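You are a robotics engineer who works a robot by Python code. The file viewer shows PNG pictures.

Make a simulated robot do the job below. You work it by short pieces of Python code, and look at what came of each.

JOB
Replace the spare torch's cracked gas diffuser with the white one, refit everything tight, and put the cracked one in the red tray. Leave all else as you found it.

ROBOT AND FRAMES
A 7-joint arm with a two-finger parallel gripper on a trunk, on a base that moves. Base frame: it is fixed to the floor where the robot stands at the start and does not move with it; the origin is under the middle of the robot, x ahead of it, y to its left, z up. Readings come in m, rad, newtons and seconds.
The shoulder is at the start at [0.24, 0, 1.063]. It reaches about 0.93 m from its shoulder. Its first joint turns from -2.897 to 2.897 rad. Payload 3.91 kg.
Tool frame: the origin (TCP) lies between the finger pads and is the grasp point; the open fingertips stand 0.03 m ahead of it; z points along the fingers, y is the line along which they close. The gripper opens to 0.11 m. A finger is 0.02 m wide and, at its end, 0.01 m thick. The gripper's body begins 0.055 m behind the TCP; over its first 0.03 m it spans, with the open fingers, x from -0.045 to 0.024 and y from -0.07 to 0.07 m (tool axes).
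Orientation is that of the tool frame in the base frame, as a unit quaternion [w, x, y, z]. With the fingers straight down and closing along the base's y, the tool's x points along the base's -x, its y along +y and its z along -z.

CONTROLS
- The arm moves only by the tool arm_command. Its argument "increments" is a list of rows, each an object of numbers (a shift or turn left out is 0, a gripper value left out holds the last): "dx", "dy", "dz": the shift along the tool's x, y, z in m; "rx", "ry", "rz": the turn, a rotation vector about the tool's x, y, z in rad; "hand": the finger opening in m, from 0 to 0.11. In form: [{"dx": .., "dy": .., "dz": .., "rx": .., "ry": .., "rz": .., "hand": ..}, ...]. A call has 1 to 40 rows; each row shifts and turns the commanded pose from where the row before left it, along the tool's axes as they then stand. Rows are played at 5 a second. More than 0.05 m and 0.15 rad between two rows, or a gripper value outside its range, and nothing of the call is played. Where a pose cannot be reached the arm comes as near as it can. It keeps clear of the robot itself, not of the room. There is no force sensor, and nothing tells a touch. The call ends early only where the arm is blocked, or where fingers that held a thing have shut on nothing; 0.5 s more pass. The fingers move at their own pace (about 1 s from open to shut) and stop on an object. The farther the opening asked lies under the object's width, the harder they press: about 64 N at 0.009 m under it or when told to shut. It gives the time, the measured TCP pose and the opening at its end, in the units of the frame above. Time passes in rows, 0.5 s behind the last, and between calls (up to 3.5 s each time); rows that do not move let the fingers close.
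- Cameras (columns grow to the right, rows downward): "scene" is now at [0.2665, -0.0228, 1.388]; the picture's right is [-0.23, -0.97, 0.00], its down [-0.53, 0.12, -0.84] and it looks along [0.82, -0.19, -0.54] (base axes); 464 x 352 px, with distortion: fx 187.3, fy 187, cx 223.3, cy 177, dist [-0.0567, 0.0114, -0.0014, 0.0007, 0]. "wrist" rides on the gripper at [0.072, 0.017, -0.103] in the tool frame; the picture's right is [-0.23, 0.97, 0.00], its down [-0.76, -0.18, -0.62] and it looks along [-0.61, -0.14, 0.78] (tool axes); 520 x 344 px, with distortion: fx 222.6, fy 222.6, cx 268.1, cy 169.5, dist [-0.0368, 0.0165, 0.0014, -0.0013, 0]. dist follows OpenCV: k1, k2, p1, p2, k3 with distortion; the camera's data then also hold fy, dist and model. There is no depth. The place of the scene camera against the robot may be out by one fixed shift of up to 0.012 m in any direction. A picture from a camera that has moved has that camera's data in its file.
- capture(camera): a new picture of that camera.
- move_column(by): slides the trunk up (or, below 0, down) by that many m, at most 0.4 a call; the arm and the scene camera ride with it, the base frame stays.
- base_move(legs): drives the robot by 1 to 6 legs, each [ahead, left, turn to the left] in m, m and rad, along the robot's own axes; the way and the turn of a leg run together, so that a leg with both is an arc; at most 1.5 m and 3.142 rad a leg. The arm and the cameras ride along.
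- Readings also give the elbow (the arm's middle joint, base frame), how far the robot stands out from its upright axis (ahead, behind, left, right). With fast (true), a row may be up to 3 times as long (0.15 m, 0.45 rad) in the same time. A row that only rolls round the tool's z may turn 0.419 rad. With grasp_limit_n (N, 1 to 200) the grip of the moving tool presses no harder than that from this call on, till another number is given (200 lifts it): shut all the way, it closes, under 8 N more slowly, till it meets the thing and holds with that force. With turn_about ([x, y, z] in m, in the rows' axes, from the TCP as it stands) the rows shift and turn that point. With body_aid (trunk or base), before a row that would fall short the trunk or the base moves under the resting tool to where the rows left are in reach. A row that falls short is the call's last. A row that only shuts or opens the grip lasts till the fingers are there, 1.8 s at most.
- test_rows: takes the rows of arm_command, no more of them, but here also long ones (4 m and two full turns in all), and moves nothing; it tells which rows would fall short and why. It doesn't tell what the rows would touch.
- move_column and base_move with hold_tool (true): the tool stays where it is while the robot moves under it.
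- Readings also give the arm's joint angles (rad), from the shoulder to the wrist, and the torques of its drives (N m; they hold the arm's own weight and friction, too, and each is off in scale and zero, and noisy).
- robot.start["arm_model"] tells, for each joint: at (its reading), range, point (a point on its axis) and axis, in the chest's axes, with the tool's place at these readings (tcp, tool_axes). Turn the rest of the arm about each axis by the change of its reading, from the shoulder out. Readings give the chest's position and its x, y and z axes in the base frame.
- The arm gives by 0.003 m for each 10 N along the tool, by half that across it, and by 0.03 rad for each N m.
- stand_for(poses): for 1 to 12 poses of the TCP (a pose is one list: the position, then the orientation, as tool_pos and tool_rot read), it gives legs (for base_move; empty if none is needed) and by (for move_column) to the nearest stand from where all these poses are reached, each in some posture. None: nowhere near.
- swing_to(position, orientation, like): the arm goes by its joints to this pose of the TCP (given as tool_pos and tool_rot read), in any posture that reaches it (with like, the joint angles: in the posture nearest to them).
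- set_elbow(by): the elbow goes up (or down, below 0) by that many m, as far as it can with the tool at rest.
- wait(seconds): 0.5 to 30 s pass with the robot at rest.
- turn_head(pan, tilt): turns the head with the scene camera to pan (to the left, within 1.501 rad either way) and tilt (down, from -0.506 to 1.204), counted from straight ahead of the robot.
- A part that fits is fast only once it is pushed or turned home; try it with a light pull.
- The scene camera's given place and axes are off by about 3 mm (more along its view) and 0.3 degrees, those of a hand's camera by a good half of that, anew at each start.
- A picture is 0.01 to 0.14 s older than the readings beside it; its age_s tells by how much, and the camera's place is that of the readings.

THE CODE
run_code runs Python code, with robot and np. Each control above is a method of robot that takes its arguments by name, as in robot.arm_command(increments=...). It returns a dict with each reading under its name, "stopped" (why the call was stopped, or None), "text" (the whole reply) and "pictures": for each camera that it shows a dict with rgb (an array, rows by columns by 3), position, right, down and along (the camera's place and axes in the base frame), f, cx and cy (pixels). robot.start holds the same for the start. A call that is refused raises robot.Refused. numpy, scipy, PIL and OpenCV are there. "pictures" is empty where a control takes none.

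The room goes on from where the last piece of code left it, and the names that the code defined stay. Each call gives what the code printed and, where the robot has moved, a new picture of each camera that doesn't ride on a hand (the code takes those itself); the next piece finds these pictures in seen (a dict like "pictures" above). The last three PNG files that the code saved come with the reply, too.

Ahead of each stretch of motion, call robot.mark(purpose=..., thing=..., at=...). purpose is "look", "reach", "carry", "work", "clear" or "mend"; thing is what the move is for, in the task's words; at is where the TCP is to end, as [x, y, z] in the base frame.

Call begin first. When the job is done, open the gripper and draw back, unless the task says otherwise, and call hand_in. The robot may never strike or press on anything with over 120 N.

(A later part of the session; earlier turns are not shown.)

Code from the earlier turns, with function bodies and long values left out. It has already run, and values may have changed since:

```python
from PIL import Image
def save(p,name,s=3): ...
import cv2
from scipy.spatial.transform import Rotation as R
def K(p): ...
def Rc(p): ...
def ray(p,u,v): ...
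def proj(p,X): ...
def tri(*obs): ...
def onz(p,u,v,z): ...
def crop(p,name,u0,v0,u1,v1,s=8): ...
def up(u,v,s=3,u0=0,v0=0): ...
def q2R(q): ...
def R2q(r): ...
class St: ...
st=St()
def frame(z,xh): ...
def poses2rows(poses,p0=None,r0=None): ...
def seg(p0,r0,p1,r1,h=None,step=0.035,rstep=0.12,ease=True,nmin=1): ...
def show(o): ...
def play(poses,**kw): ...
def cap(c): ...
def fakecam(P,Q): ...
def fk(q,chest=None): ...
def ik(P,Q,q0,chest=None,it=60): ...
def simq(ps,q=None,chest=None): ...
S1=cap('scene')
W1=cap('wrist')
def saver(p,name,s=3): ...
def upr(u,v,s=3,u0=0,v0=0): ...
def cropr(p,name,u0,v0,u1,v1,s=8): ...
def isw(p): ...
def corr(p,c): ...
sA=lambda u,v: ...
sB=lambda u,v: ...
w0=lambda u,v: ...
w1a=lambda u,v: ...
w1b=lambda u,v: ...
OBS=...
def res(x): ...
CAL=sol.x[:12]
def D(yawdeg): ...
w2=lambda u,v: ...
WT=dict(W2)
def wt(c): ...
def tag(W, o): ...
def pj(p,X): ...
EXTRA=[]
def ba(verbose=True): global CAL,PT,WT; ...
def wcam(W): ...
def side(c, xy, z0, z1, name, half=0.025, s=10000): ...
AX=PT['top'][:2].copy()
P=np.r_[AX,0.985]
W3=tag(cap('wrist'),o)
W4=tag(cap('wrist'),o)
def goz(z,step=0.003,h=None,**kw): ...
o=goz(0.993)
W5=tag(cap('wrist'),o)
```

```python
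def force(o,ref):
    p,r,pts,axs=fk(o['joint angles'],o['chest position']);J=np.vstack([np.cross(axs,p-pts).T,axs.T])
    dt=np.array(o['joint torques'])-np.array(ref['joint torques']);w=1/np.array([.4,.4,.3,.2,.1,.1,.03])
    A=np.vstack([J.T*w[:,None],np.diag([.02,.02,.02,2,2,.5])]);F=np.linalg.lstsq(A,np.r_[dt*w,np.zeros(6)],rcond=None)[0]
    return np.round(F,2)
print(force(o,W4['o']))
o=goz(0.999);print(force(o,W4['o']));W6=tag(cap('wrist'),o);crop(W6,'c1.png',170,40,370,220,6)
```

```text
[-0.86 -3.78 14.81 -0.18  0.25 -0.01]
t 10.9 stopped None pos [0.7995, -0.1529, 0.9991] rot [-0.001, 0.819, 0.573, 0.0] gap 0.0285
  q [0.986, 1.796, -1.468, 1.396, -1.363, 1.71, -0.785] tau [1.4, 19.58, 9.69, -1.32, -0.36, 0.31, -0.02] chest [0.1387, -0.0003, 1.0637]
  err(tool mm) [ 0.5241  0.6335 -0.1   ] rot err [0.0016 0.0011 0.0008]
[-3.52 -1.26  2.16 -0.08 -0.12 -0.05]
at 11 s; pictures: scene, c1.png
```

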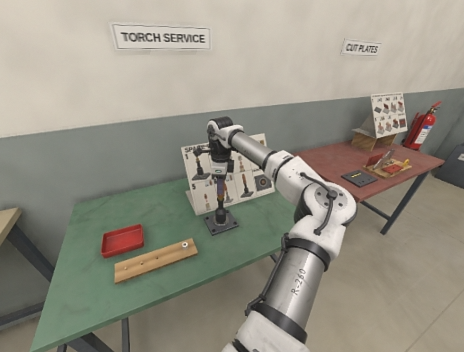

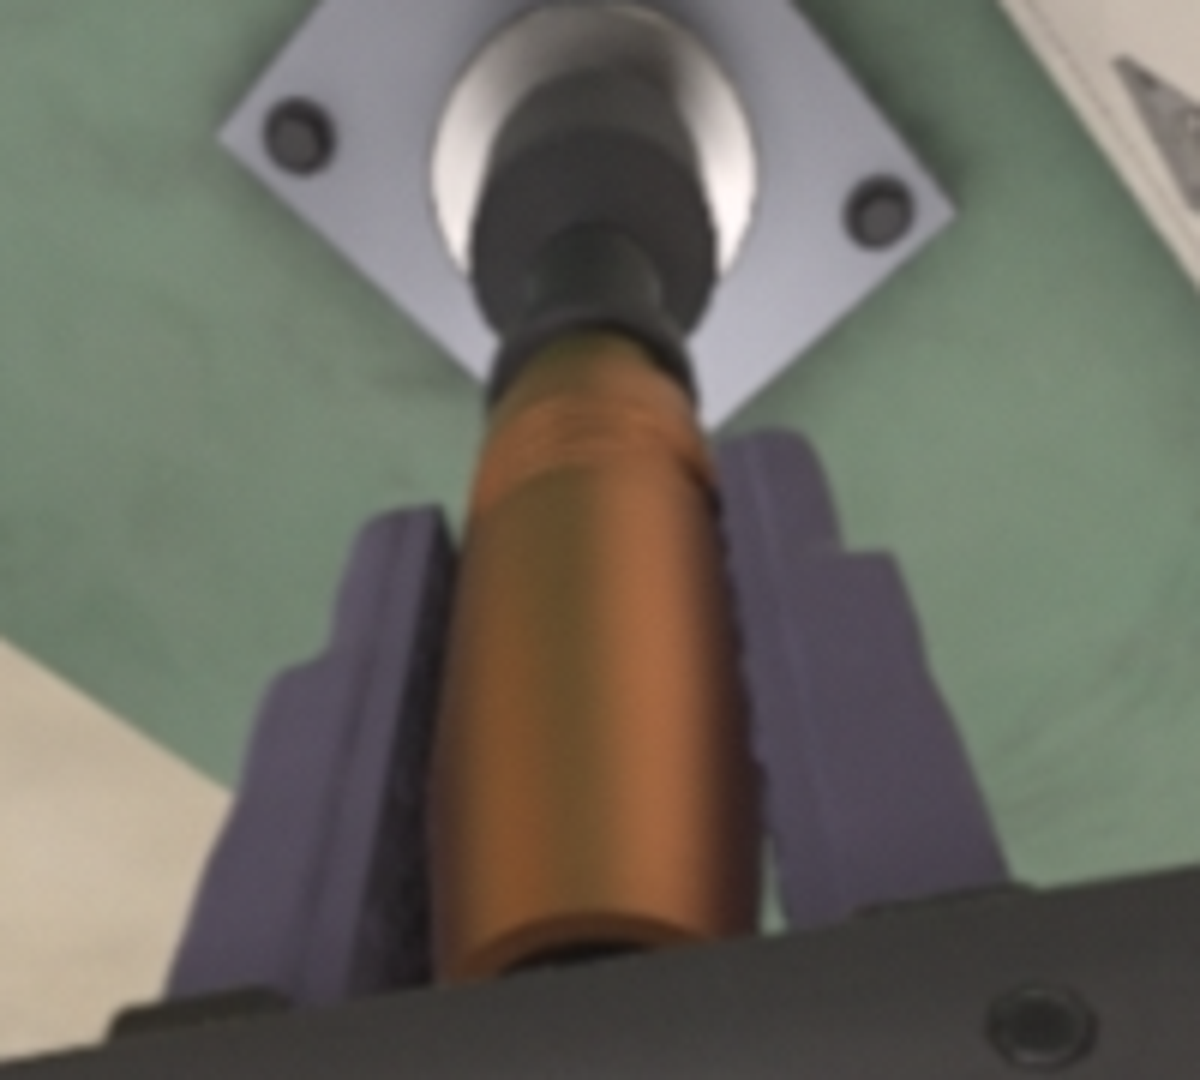

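```python
def path(wps,Q=None,h=None,v=0.04,v0=0.012,v1=0.012,acc=0.012,rad=0.03,rot=(0,1),hat=0.0,rmax=0.14):
    # rounded polyline from the commanded pose; the turn is spread over the share `rot` of the way
    pts=[st.p.copy()]+[np.array(w,float) for w in wps];dense=[pts[0]]
    for i in range(1,len(pts)-1):
        a,b,c=pts[i-1:i+2];la=np.linalg.norm(b-a);lc=np.linalg.norm(c-b);rr=rad[i-1] if hasattr(rad,'__len__') else rad
        A=b+(a-b)/la*min(rr,la*(0.9 if i==1 else .5));C=b+(c-b)/lc*min(rr,lc*(0.9 if i==len(pts)-2 else .5))
        dense+=[(1-t)**2*A+2*t*(1-t)*b+t*t*C for t in np.linspace(0,1,12)]
    dense=np.array(dense+[pts[-1]]);S=np.r_[0,np.cumsum(np.linalg.norm(np.diff(dense,axis=0),axis=1))];L=S[-1]
    w=np.zeros(3) if Q is None else ((st.r.inv()*Q).as_rotvec() if isinstance(Q,R) else np.array([0,0,Q]))
    vr=rmax/max(1e-6,np.linalg.norm(w))*(rot[1]-rot[0])*L
    ss=[0]
    while ss[-1]<L:
        s=ss[-1];d=min(v,np.sqrt(v0**2+2*acc*s),np.sqrt(v1**2+2*acc*max(0,L-s-v1))*0.8+0.2*v1)
        if s+d>rot[0]*L and s<rot[1]*L*1.1:d=min(d,max(vr,rot[0]*L-s))
        ss.append(s+d)
    ss=np.array(ss[1:])*L/ss[-1];out=[]
    for s in ss:
        t=np.clip((s/L-rot[0])/(rot[1]-rot[0]),0,1)
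        out.append((np.array([np.interp(s,S,dense[:,k]) for k in range(3)]),st.r*R.from_rotvec(w*t),h if s/L>=hat else None))
    return out
def chk(ps):
    t=robot.test_rows(increments=poses2rows(ps))['text'];print(len(ps),'rows:',t);return 'every row' in t
Sc=corr(S1,CAL)
for k in [(309,682),(468,633),(618,577),(200,636),(197,822)]:print(onz(Sc,*sA(*k)[1:],0.811))
NOZ=dict(xy=AX.copy(),z=0.985,yaw=-110)
p1=onz(Sc,*sA(309,682)[1:],0.811)
P=np.r_[p1[:2]+[0.012,-0.012],0.811+0.057+0.055]
ps=path([[*AX,1.118],[*(P[:2]*0.85+AX*0.15),1.02],P],Q=D(-100),rad=[0.025,0.06],rot=(0.3,0.9))
if chk(ps):
    robot.mark(purpose='carry',thing='torch nozzle',at=P.tolist())
    o=play(ps);W7=tag(cap('wrist'),o);save(W7,'w.png');S2=cap('scene');crop(S2,'c1.png',185,160,255,240,12)
```

```text
[0.6572 0.1964 0.811 ]
[0.665  0.1471 0.811 ]
[0.6763 0.0989 0.811 ]
[0.6821 0.2356 0.811 ]
[0.6151 0.2222 0.811 ]
17 rows: every row is in reach
t 14.7 stopped None pos [0.6686, 0.1864, 0.9231] rot [0.003, 0.767, 0.641, 0.001] gap 0.0285
  q [0.562, 1.817, -1.576, 1.918, -1.346, 1.487, -0.047] tau [0.58, 14.78, 9.73, -1.32, -0.16, -0.18, -0.04] chest [0.1386, -0.0002, 1.0636]
  err(tool mm) [ 1.851  -0.9386 -0.1   ] rot err [-0.0059 -0.0023  0.004 ]
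at 15 s; pictures: scene, w.png, c1.png
```

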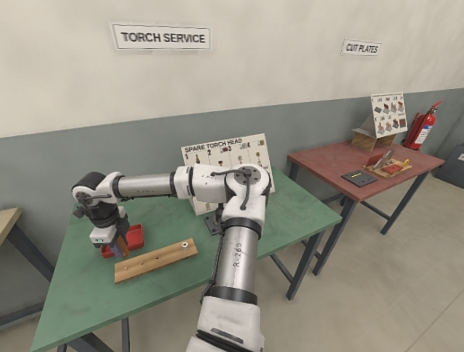

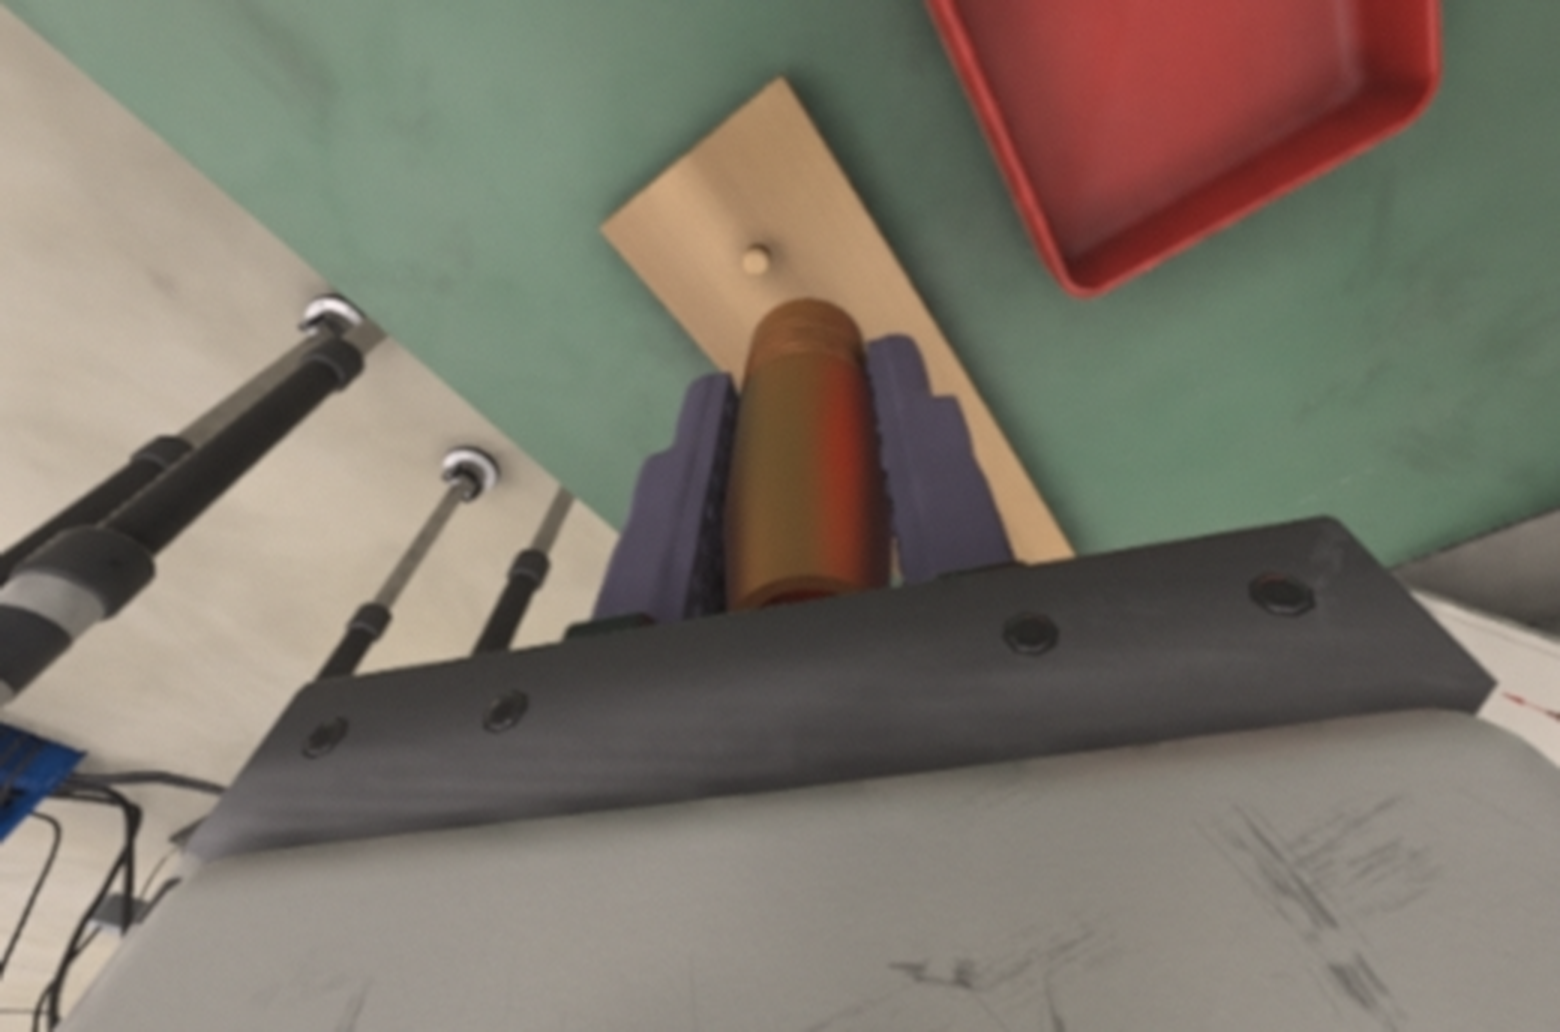

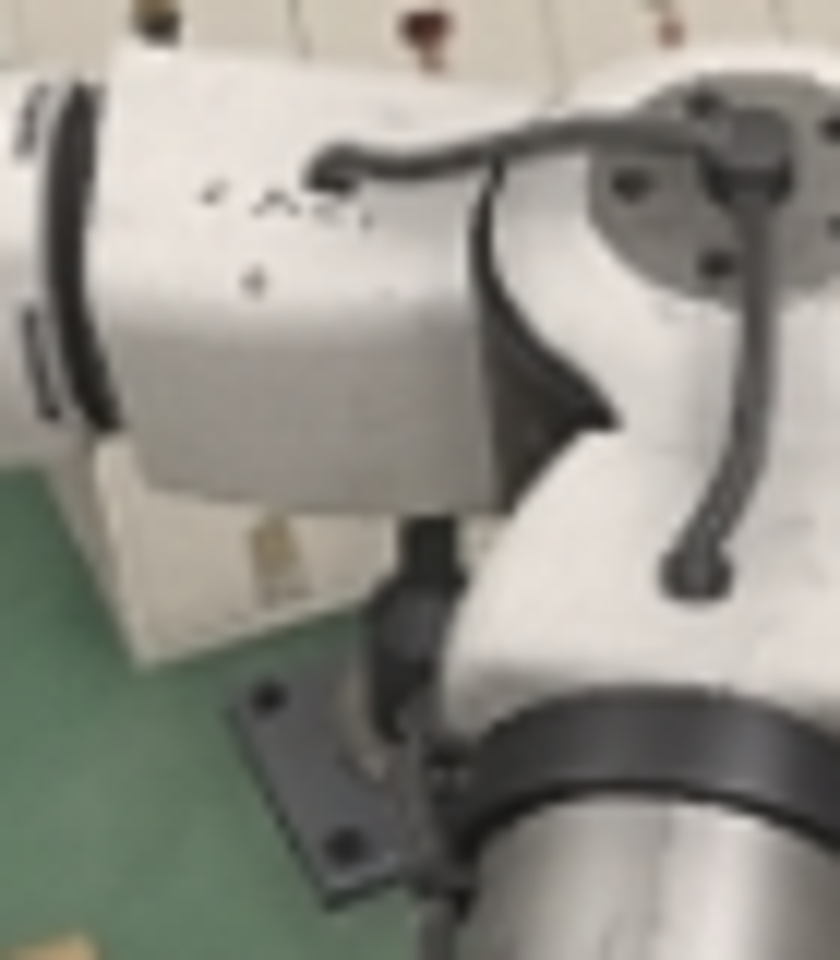

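```python
crop(W7,'c1.png',190,15,310,125,10);print(o['elbow'])
crop(S2,'c2.png',105,230,205,290,14)
```

```text
[0.5537, -0.1564, 1.1523]
at 15 s; pictures: c1.png, c2.png
```

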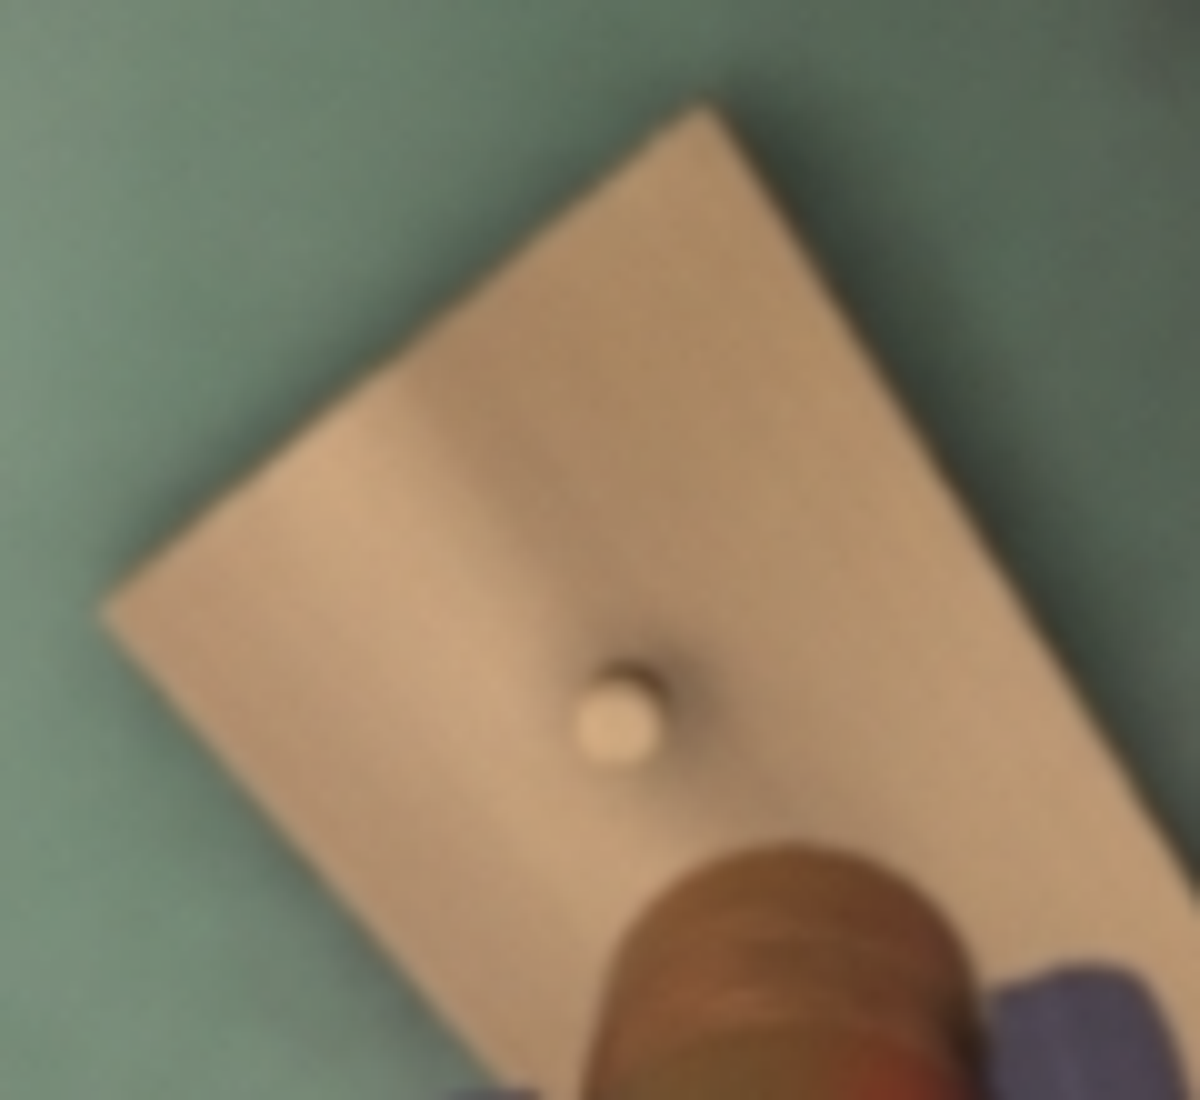

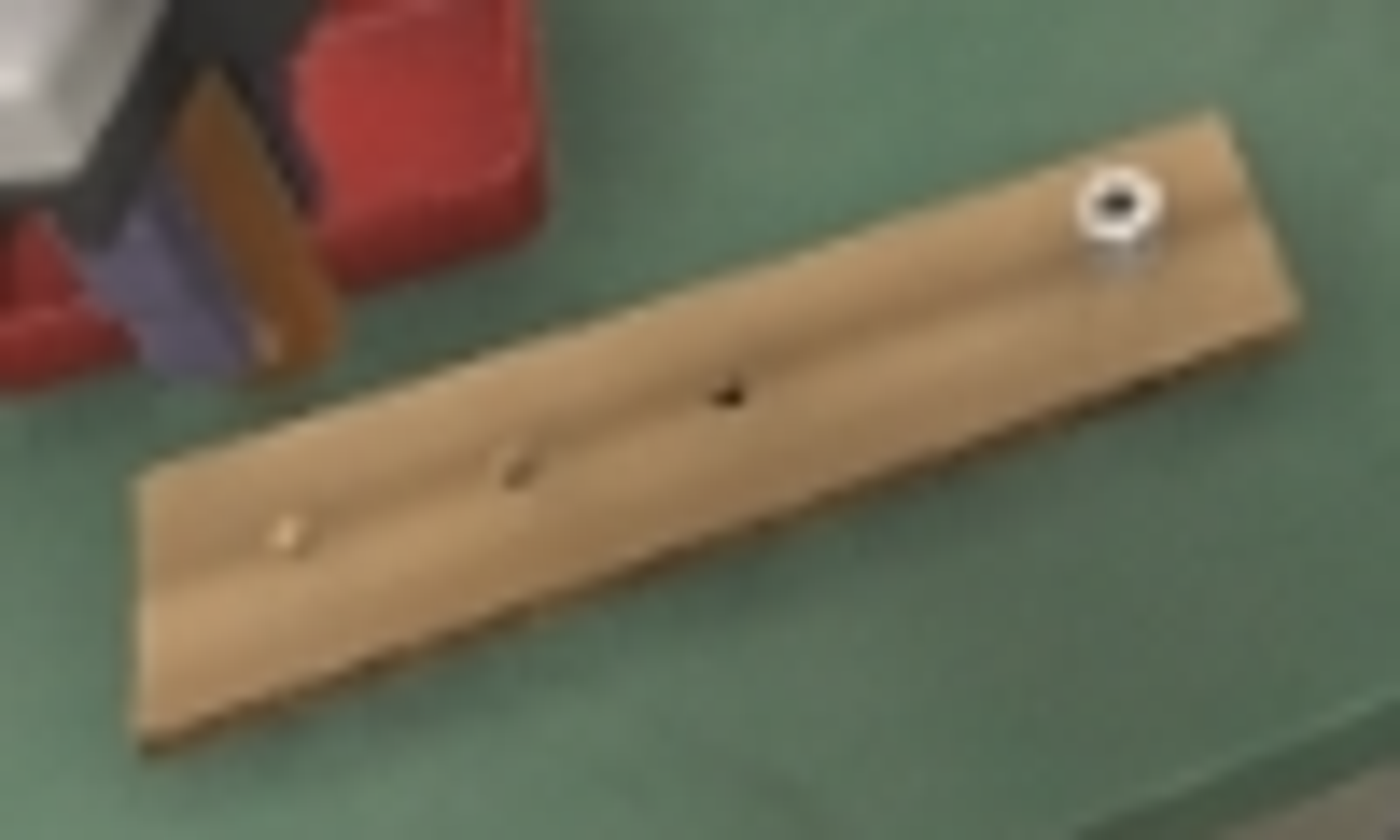

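```python
w7=lambda u,v:(W7,*up(u,v,10,190,15));w3=lambda u,v:(W3,*up(u,v,6,170,40))
OBS['rFL']=[sA(194,636),w7(708,95)];OBS['rNL']=[sA(193,824),w7(95,612)]
OBS['peg1']=[sA(307,677),w7(618,724)]
OBS['bNL'].append(w3(288,157));OBS['bFR'].append(w3(890,235))
def rackc(P):
    a,b,c,d=[P[k] for k in('rNL','rNR','rFR','rFL')]
    return [(a[2]-b[2])/.0003,(d[2]-c[2])/.0003,*((a+c-b-d)[:2]/.0007),(a-d)@(a-b)/0.27/.0007,(P['peg1'][2]-a[2]-.008)/.004]
EXTRA.append(rackc);ba()
print(np.linalg.norm(PT['rNL']-PT['rFL']),np.linalg.norm(PT['rNL']-PT['rNR']))
# nozzle's lower rim in the tool frame
o_,d_=ray(WT,*up(797,842,10,190,15))
for zz in(0.052,0.055,0.058,0.061):X=o_+d_*(zz-o_[2])/d_[2];print(X,np.hypot(*X[:2]))
```

```text
[ 0.0136  0.0071 -0.0021 -0.      0.0033 -0.0014 -0.0009  0.0002 -0.0005
  0.0011  0.0001  0.0016 -0.0003  0.001 ] chi2 22.63736679989679 dof 69
bNL [ 0.7532 -0.1144  0.8104] [0.0005 0.0005 0.0013]
bNR [ 0.7719 -0.2072  0.8105] [0.0007 0.0007 0.0013]
bFL [ 0.8262 -0.0995  0.8104] [0.0006 0.0006 0.0013]
bFR [ 0.845  -0.1923  0.8104] [0.0006 0.0006 0.0013]
white [0.697  0.0004 0.8299] [0.0029 0.0009 0.0038]
rNR [ 0.6685 -0.0417  0.8103] [0.0007 0.0006 0.0012]
rFR [ 0.7383 -0.0271  0.8102] [0.0009 0.0008 0.0013]
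hole [0.677  0.098  0.8107] [0.0023 0.001  0.0032]
cBL [ 0.8594 -0.0589  0.8019] [0.0026 0.0014 0.0028]
cBR [ 0.9415 -0.4721  0.8019] [0.0036 0.0023 0.0028]
cTR [ 1.0909 -0.4432  1.0638] [0.0118 0.0048 0.003 ]
top [ 0.799  -0.1533  1.022 ] [0.0004 0.0005 0.0008]
dia [ 0.9786 -0.4141  0.8456] [0.0185 0.0076 0.013 ]
ring [ 1.0245 -0.2253  1.0249] [0.0072 0.0011 0.0026]
ring2 [ 0.9943 -0.1951  0.9792] [0.0067 0.001  0.003 ]
br [ 1.0732 -0.4275  1.0229] [0.0127 0.0049 0.0039]
five [ 0.925  -0.062   0.9109] [0.0042 0.0017 0.0029]
tNR [ 0.7006 -0.6772  0.7988] [0.0025 0.0045 0.0027]
rFL [0.6848 0.2377 0.8102] [0.0006 0.0007 0.0013]
rNL [0.6151 0.2233 0.8103] [0.0008 0.0007 0.0013]
peg1 [0.6563 0.1957 0.8159] [0.0007 0.0008 0.0019]
0.07113080523799294 0.2702374203172049
[0.0136 0.0035 0.052 ] 0.01408430248910618
[0.0125 0.0032 0.055 ] 0.012943885989249726
[0.0114 0.003  0.058 ] 0.01180359164746739
[0.0103 0.0027 0.061 ] 0.010663458652662496
at 15 s; pictures: none, as the robot has not moved
```

```python
NP=np.array([0.6565,0.1950]);ref=o
robot.mark(purpose='carry',thing='torch nozzle',at=[*NP,0.864])
o=play(path([[*NP,0.893],[*NP,0.8645]],v=0.02,v1=0.004,acc=0.006,rad=0.012));print(force(o,ref))
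W8=tag(cap('wrist'),o);crop(W8,'c1.png',170,40,370,220,6)
```

```text
t 16.3 stopped None pos [0.6566, 0.1957, 0.8629] rot [0.002, 0.768, 0.641, 0.001] gap 0.0285
  q [0.529, 1.752, -1.681, 1.958, -1.447, 1.405, 0.017] tau [-0.19, 15.58, 10.26, -0.64, -0.14, -0.16, -0.01] chest [0.1387, -0.0002, 1.0636]
  err(tool mm) [ 0.7067 -0.0231  1.6   ] rot err [-0.0043 -0.001   0.0053]
[-1.96  0.81  1.57 -0.2  -0.38 -0.03]
at 16 s; pictures: scene, c1.png
```

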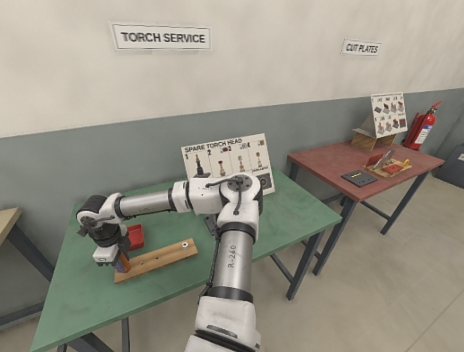

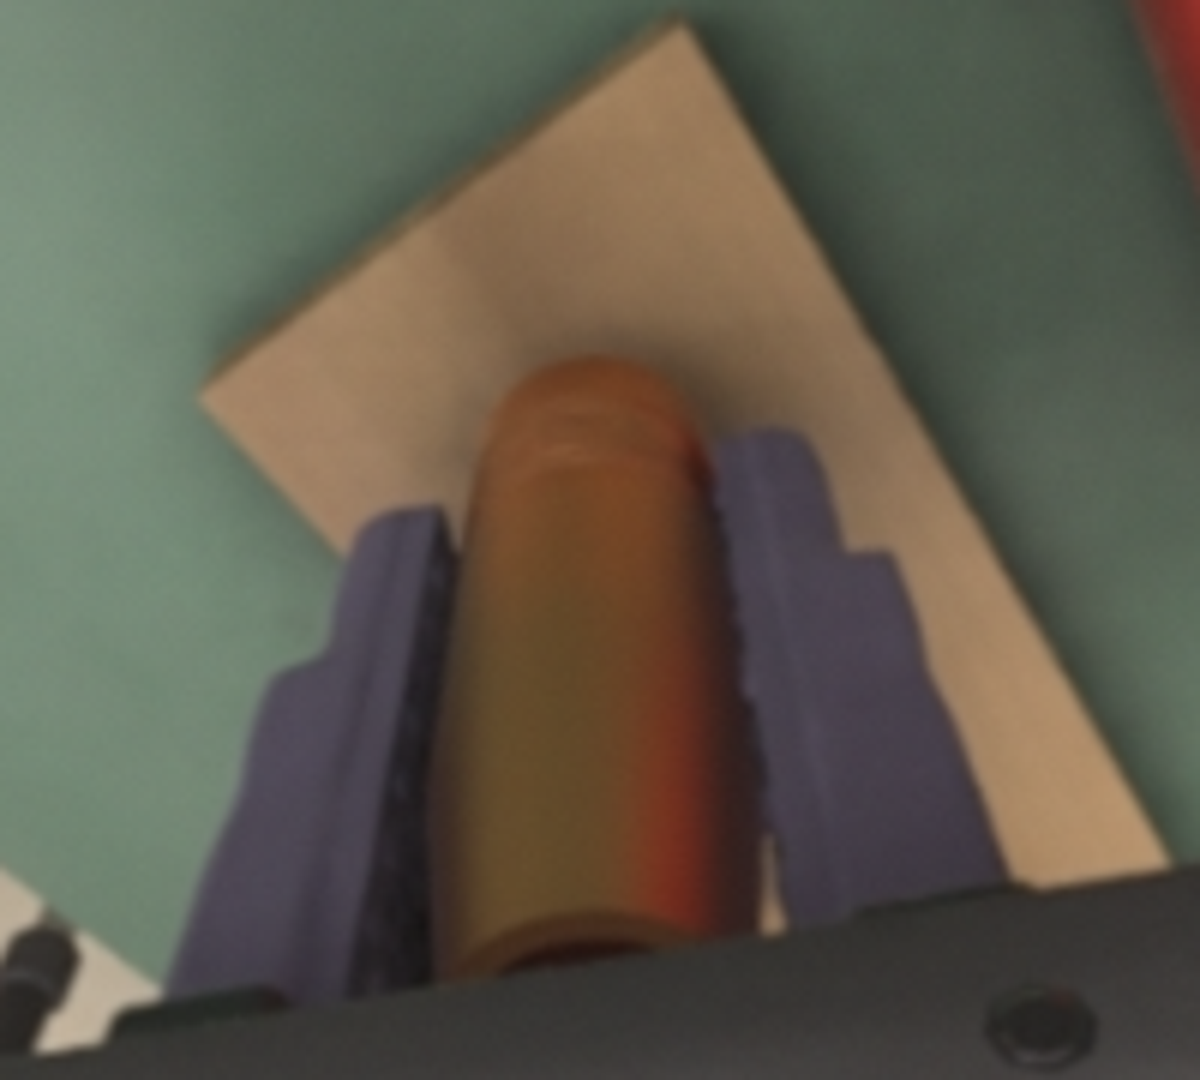

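```python
w8=lambda u,v:(W8,*up(u,v,6,170,40))
OBS['rFL'].append(w8(684,22));OBS['rNL'].append(w8(198,401));ba(False);print(PT['rNL'],PT['rFL'],PT['top'])
ref=o
o=goz(0.8605,step=0.004);print(force(o,ref))
```

```text
[ 0.0133  0.0073 -0.0014  0.0003  0.0038 -0.0012 -0.0008  0.0002 -0.0004
  0.001  -0.0005  0.0017 -0.0003  0.001 ] chi2 25.66751840908132 dof 73
[0.6156 0.2226 0.8106] [0.685  0.2372 0.8106] [ 0.799  -0.1533  1.022 ]
t 16.6 stopped None pos [0.6565, 0.1952, 0.8624] rot [0.002, 0.768, 0.641, 0.002] gap 0.0285
  q [0.531, 1.751, -1.682, 1.96, -1.45, 1.403, 0.017] tau [0.37, 13.06, 7.19, -0.71, -0.06, -0.06, -0.12] chest [0.1383, -0.0004, 1.0638]
  err(tool mm) [ 0.197  -0.0347 -1.9   ] rot err [-0.0056  0.0005  0.0053]
[ 1.45 -0.83 -8.04  0.1   0.4   0.11]
at 17 s; pictures: scene
```

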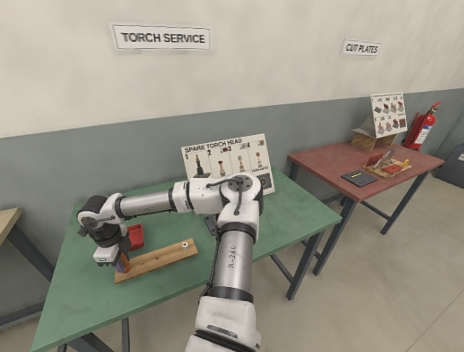

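```python
NOZ.update(rack=NP.copy(),rz=0.8628)
P=np.array([0.685,0.125,0.972])
robot.mark(purpose='clear',thing='torch nozzle',at=P.tolist())
o=play([(st.p,st.r,0.048)]);W9=tag(cap('wrist'),o);crop(W9,'c1.png',170,40,370,220,6)
ps=path([[*NP,0.96],P],Q=D(-122),rad=0.025,rot=(0.5,1),v1=0.02)
o=play(ps);W10=tag(cap('wrist'),o);save(W10,'w.png')
```

```text
t 17.4 stopped None pos [0.6563, 0.1951, 0.8597] rot [0.001, 0.767, 0.642, 0.002] gap 0.0472
  q [0.534, 1.745, -1.686, 1.963, -1.454, 1.398, 0.014] tau [-0.22, 15.13, 9.49, -0.62, -0.2, -0.16, -0.06] chest [0.1384, -0.0003, 1.0636]
  err(tool mm) [ 0.0638 -0.2143  0.8   ] rot err [-0.0041  0.0018  0.0024]
t 19.3 stopped None pos [0.6838, 0.1261, 0.9727] rot [0.001, 0.875, 0.484, -0.001] gap 0.0472
  q [0.712, 1.902, -1.503, 1.901, -1.237, 1.529, 0.182] tau [-0.38, 14.6, 9.17, -2.53, -0.12, -0.02, -0.1] chest [0.1385, -0.0001, 1.0636]
  err(tool mm) [ 0.2969 -1.6006 -0.7   ] rot err [-0.0008 -0.0027  0.0018]
at 19 s; pictures: scene, c1.png, w.png
```

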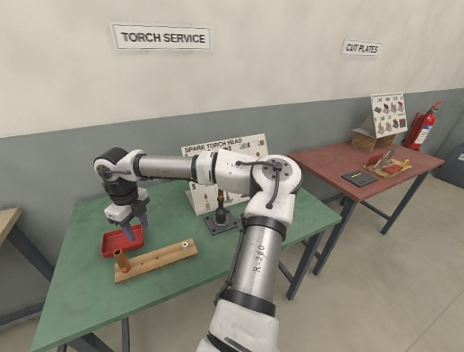

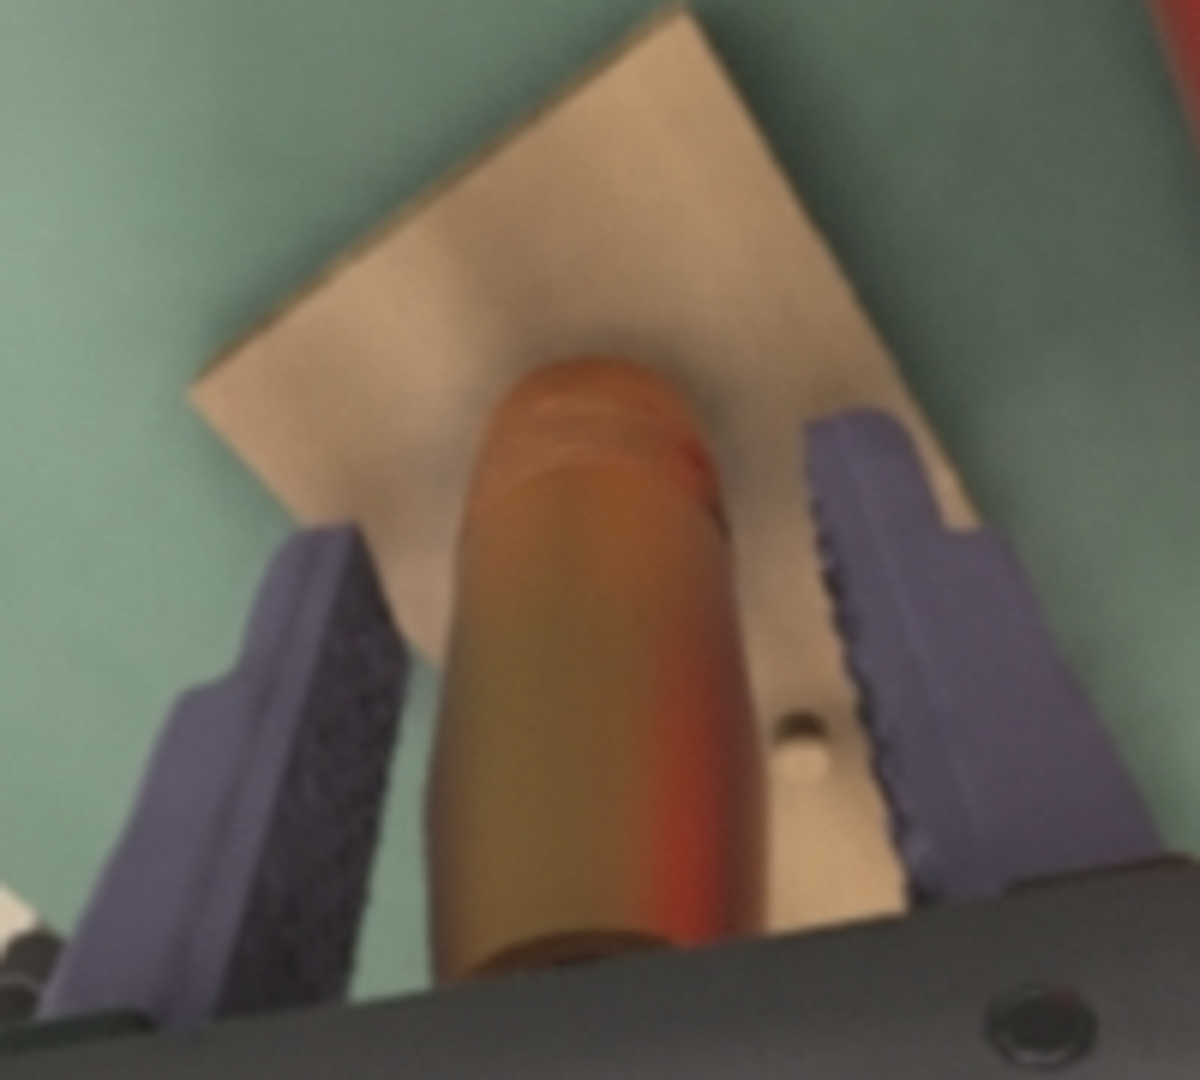

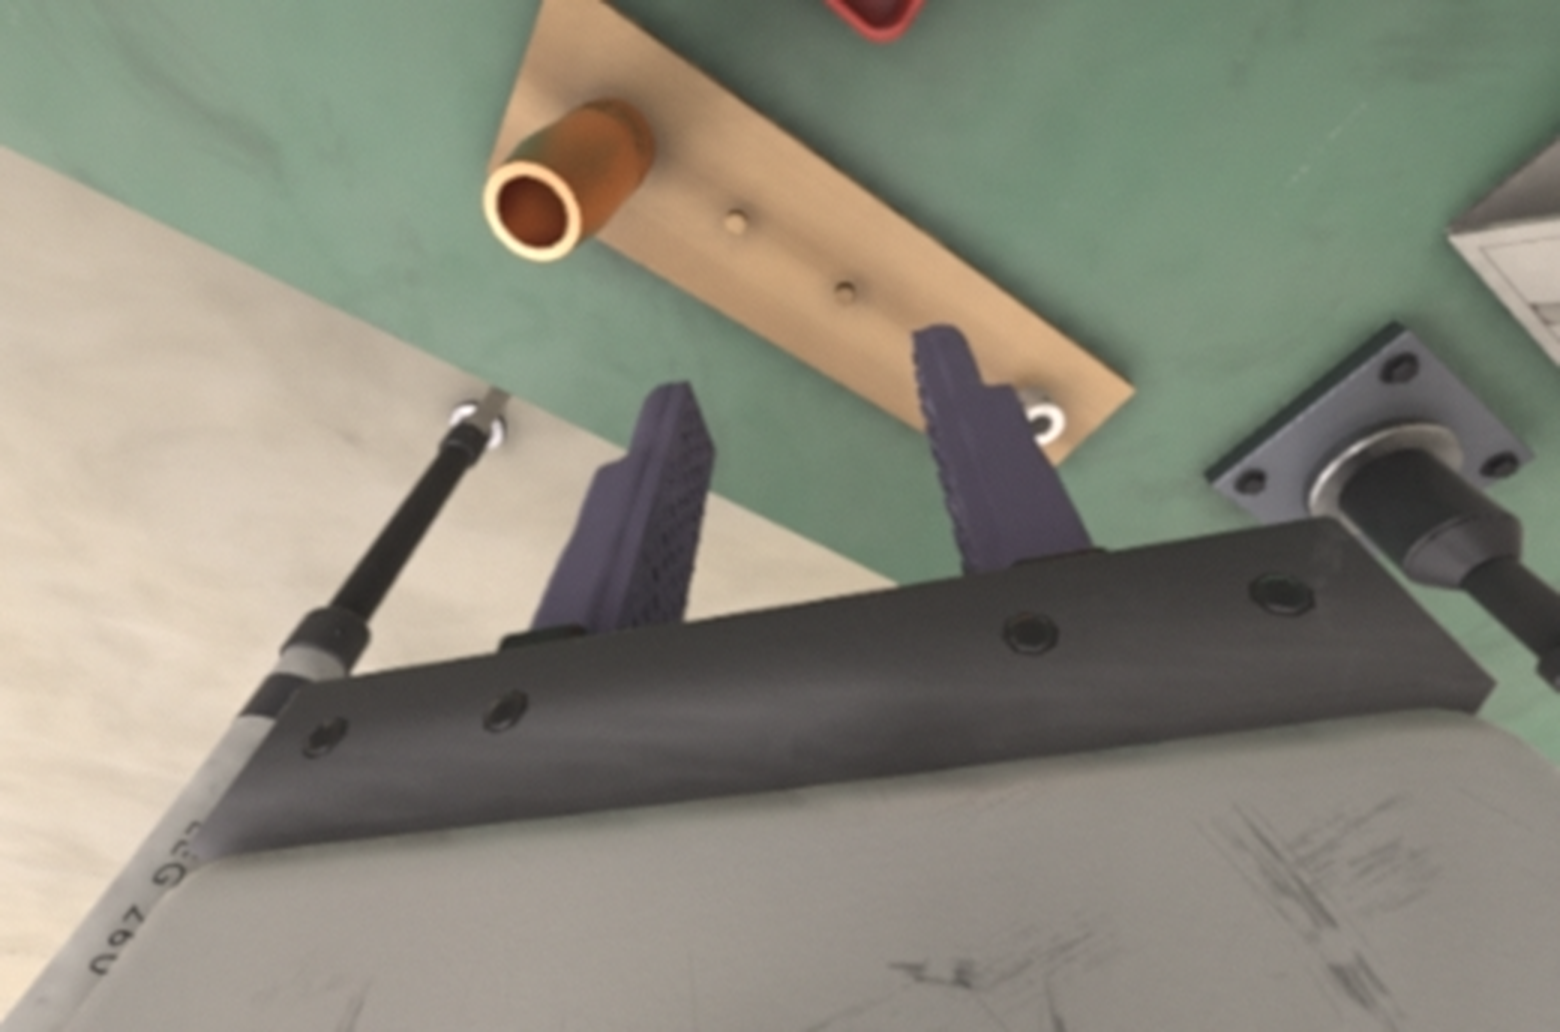

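```python
crop(W10,'c1.png',230,60,400,170,9)
for P,y in [((0.76,-0.04,1.02),-200),((0.77,-0.05,1.02),-210),((0.75,-0.04,1.02),-190),((0.78,-0.04,1.01),-190),((0.76,-0.06,1.02),-180)]:
    print(P,y,pj(WT,D(y).inv().apply(np.array([[*AX,1.022],[*AX,0.98],[*AX,0.93]])-P)).round().tolist(),D(y).inv().apply(np.r_[AX,1.022]-P))
```

```text
(0.76, -0.04, 1.02) -200 [[522.0, -104.0], [432.0, -64.0], [385.0, -46.0]] [ 0.0751  0.0931 -0.002 ]
(0.77, -0.05, 1.02) -210 [[450.0, -82.0], [389.0, -55.0], [355.0, -40.0]] [ 0.0765  0.075  -0.002 ]
(0.75, -0.04, 1.02) -190 [[548.0, -79.0], [451.0, -49.0], [400.0, -35.0]] [ 0.0676  0.103  -0.002 ]
(0.78, -0.04, 1.01) -190 [[540.0, 36.0], [458.0, 25.0], [409.0, 17.0]] [ 0.0381  0.1082 -0.012 ]
(0.76, -0.06, 1.02) -180 [[472.0, 41.0], [416.0, 29.0], [380.0, 21.0]] [ 0.0387  0.0932 -0.002 ]
at 19 s; pictures: c1.png
```

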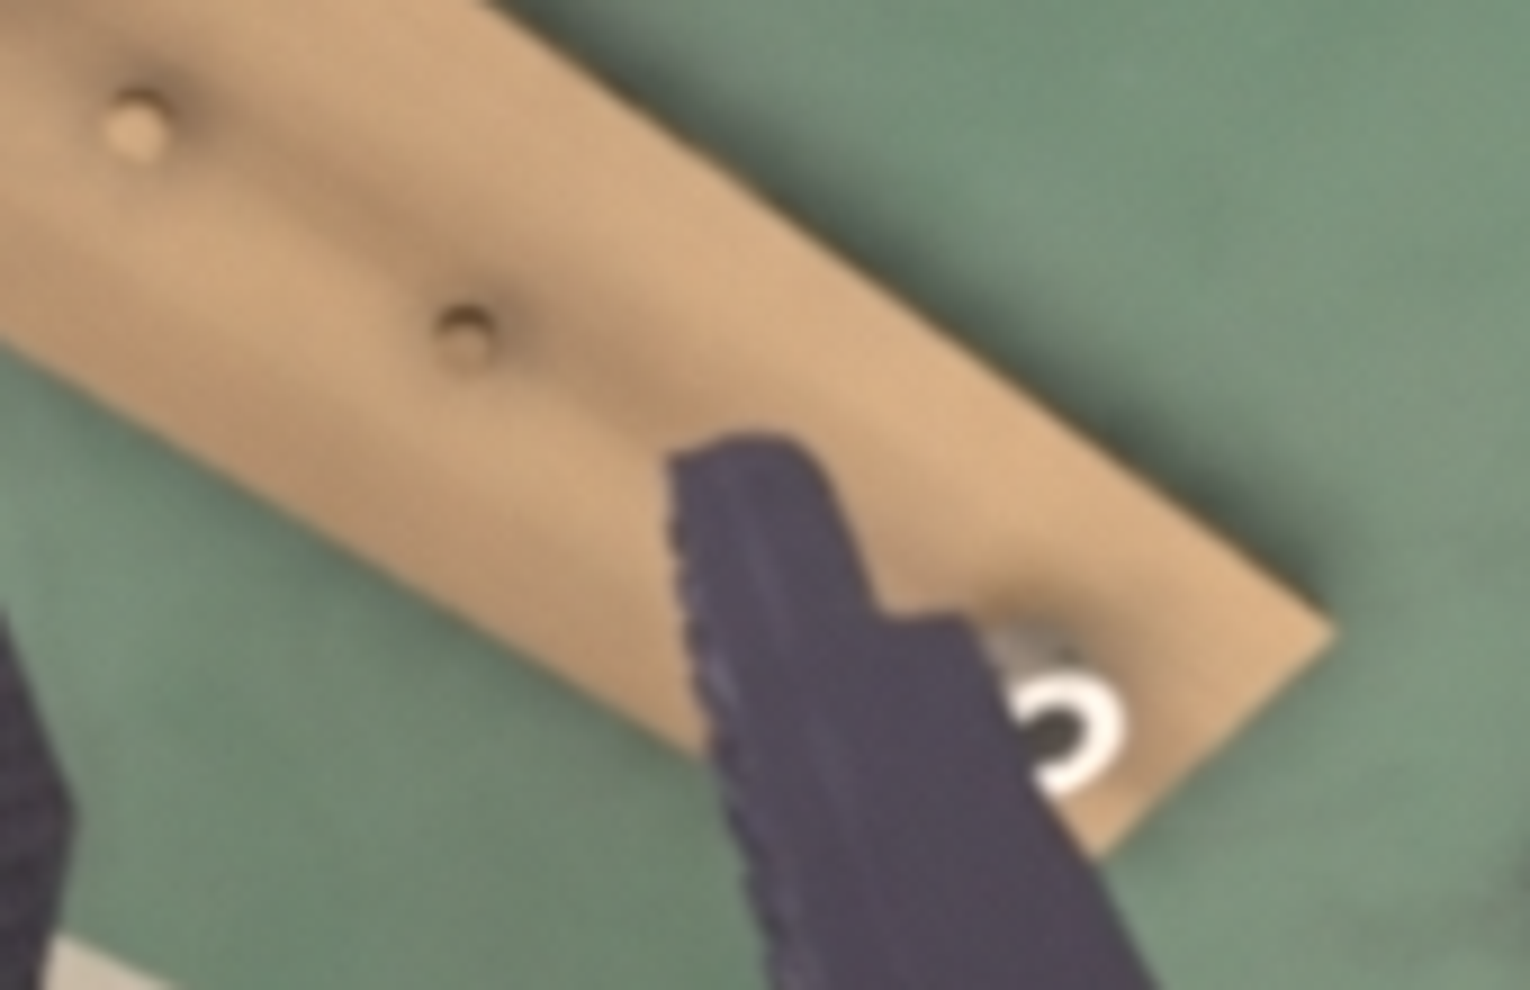

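```python
P=np.array([0.775,-0.06,1.02])
print(pj(WT,D(-175).inv().apply(np.array([[*AX,1.022],[*AX,0.98],[*AX,0.93]])-P)).round().tolist())
ps=seg(st.p,st.r,P,D(-175),h=0.03)
if chk(ps):
    robot.mark(purpose='reach',thing='contact tip',at=P.tolist())
    o=play(ps);W11=tag(cap('wrist'),o);save(W11,'w.png');_=side(wcam(W11),AX,0.90,1.035,'c1.png',s=8000,half=0.03)
```

```text
[[459.0, 96.0], [413.0, 71.0], [381.0, 54.0]]
9 rows: every row is in reach
t 21.8 stopped None pos [0.7761, -0.0616, 1.0204] rot [0.0, 0.999, 0.043, 0.0] gap 0.0295
  q [0.934, 1.915, -1.496, 1.553, -1.225, 1.646, 0.56] tau [0.1, 16.85, 9.41, -1.8, -0.16, -0.13, -0.06] chest [0.1396, -0.0002, 1.0616]
  err(tool mm) [ 0.9564  1.6898 -0.4   ] rot err [-0.     -0.      0.0012]
at 22 s; pictures: scene, w.png, c1.png
```

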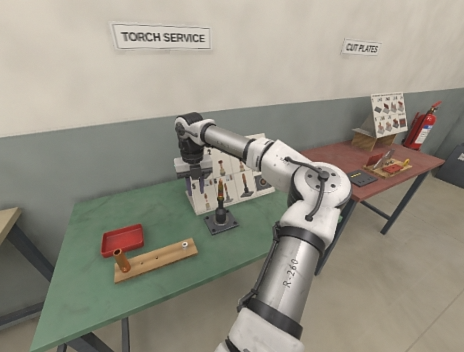

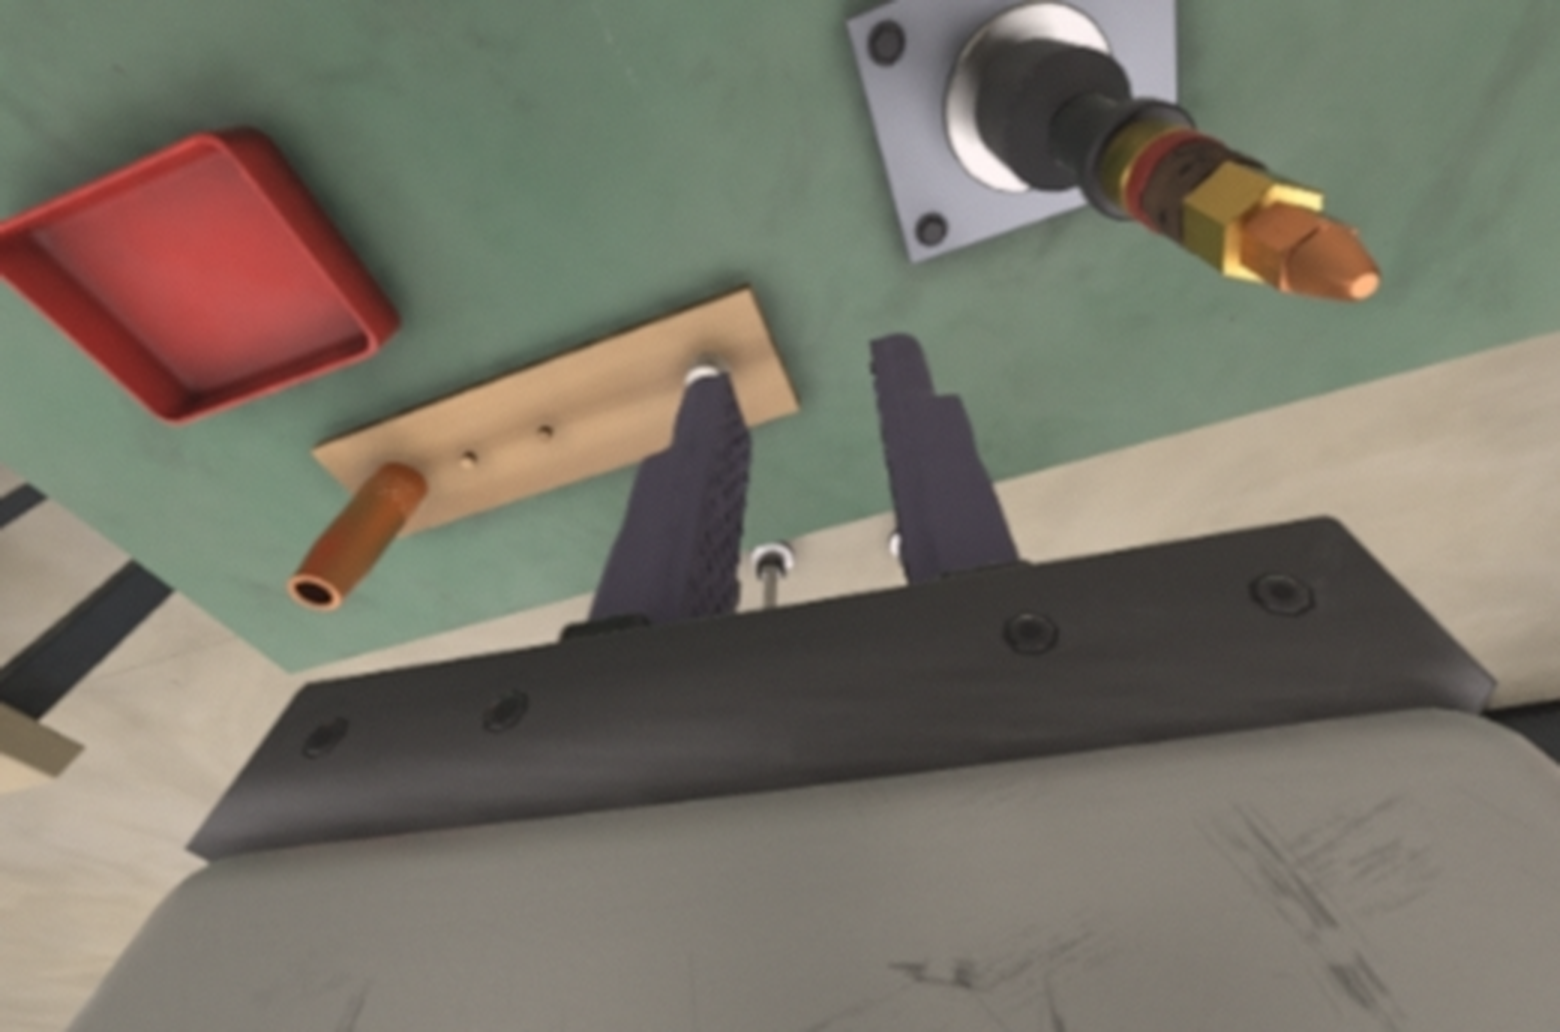

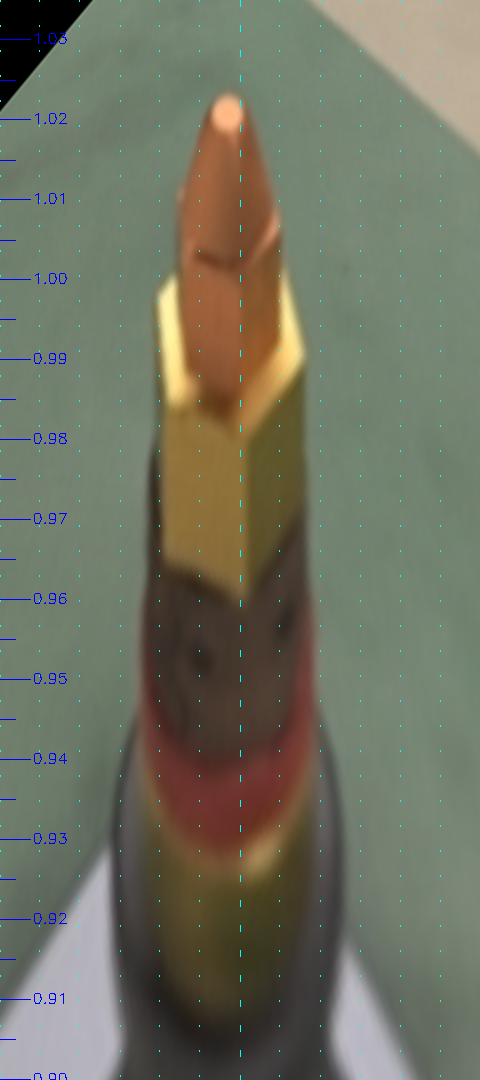

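```python
crop(W11,'c1.png',355,20,470,110,13);crop(W11,'c2.png',90,0,330,210,6)
```

```text
at 22 s; pictures: c1.png, c2.png
```

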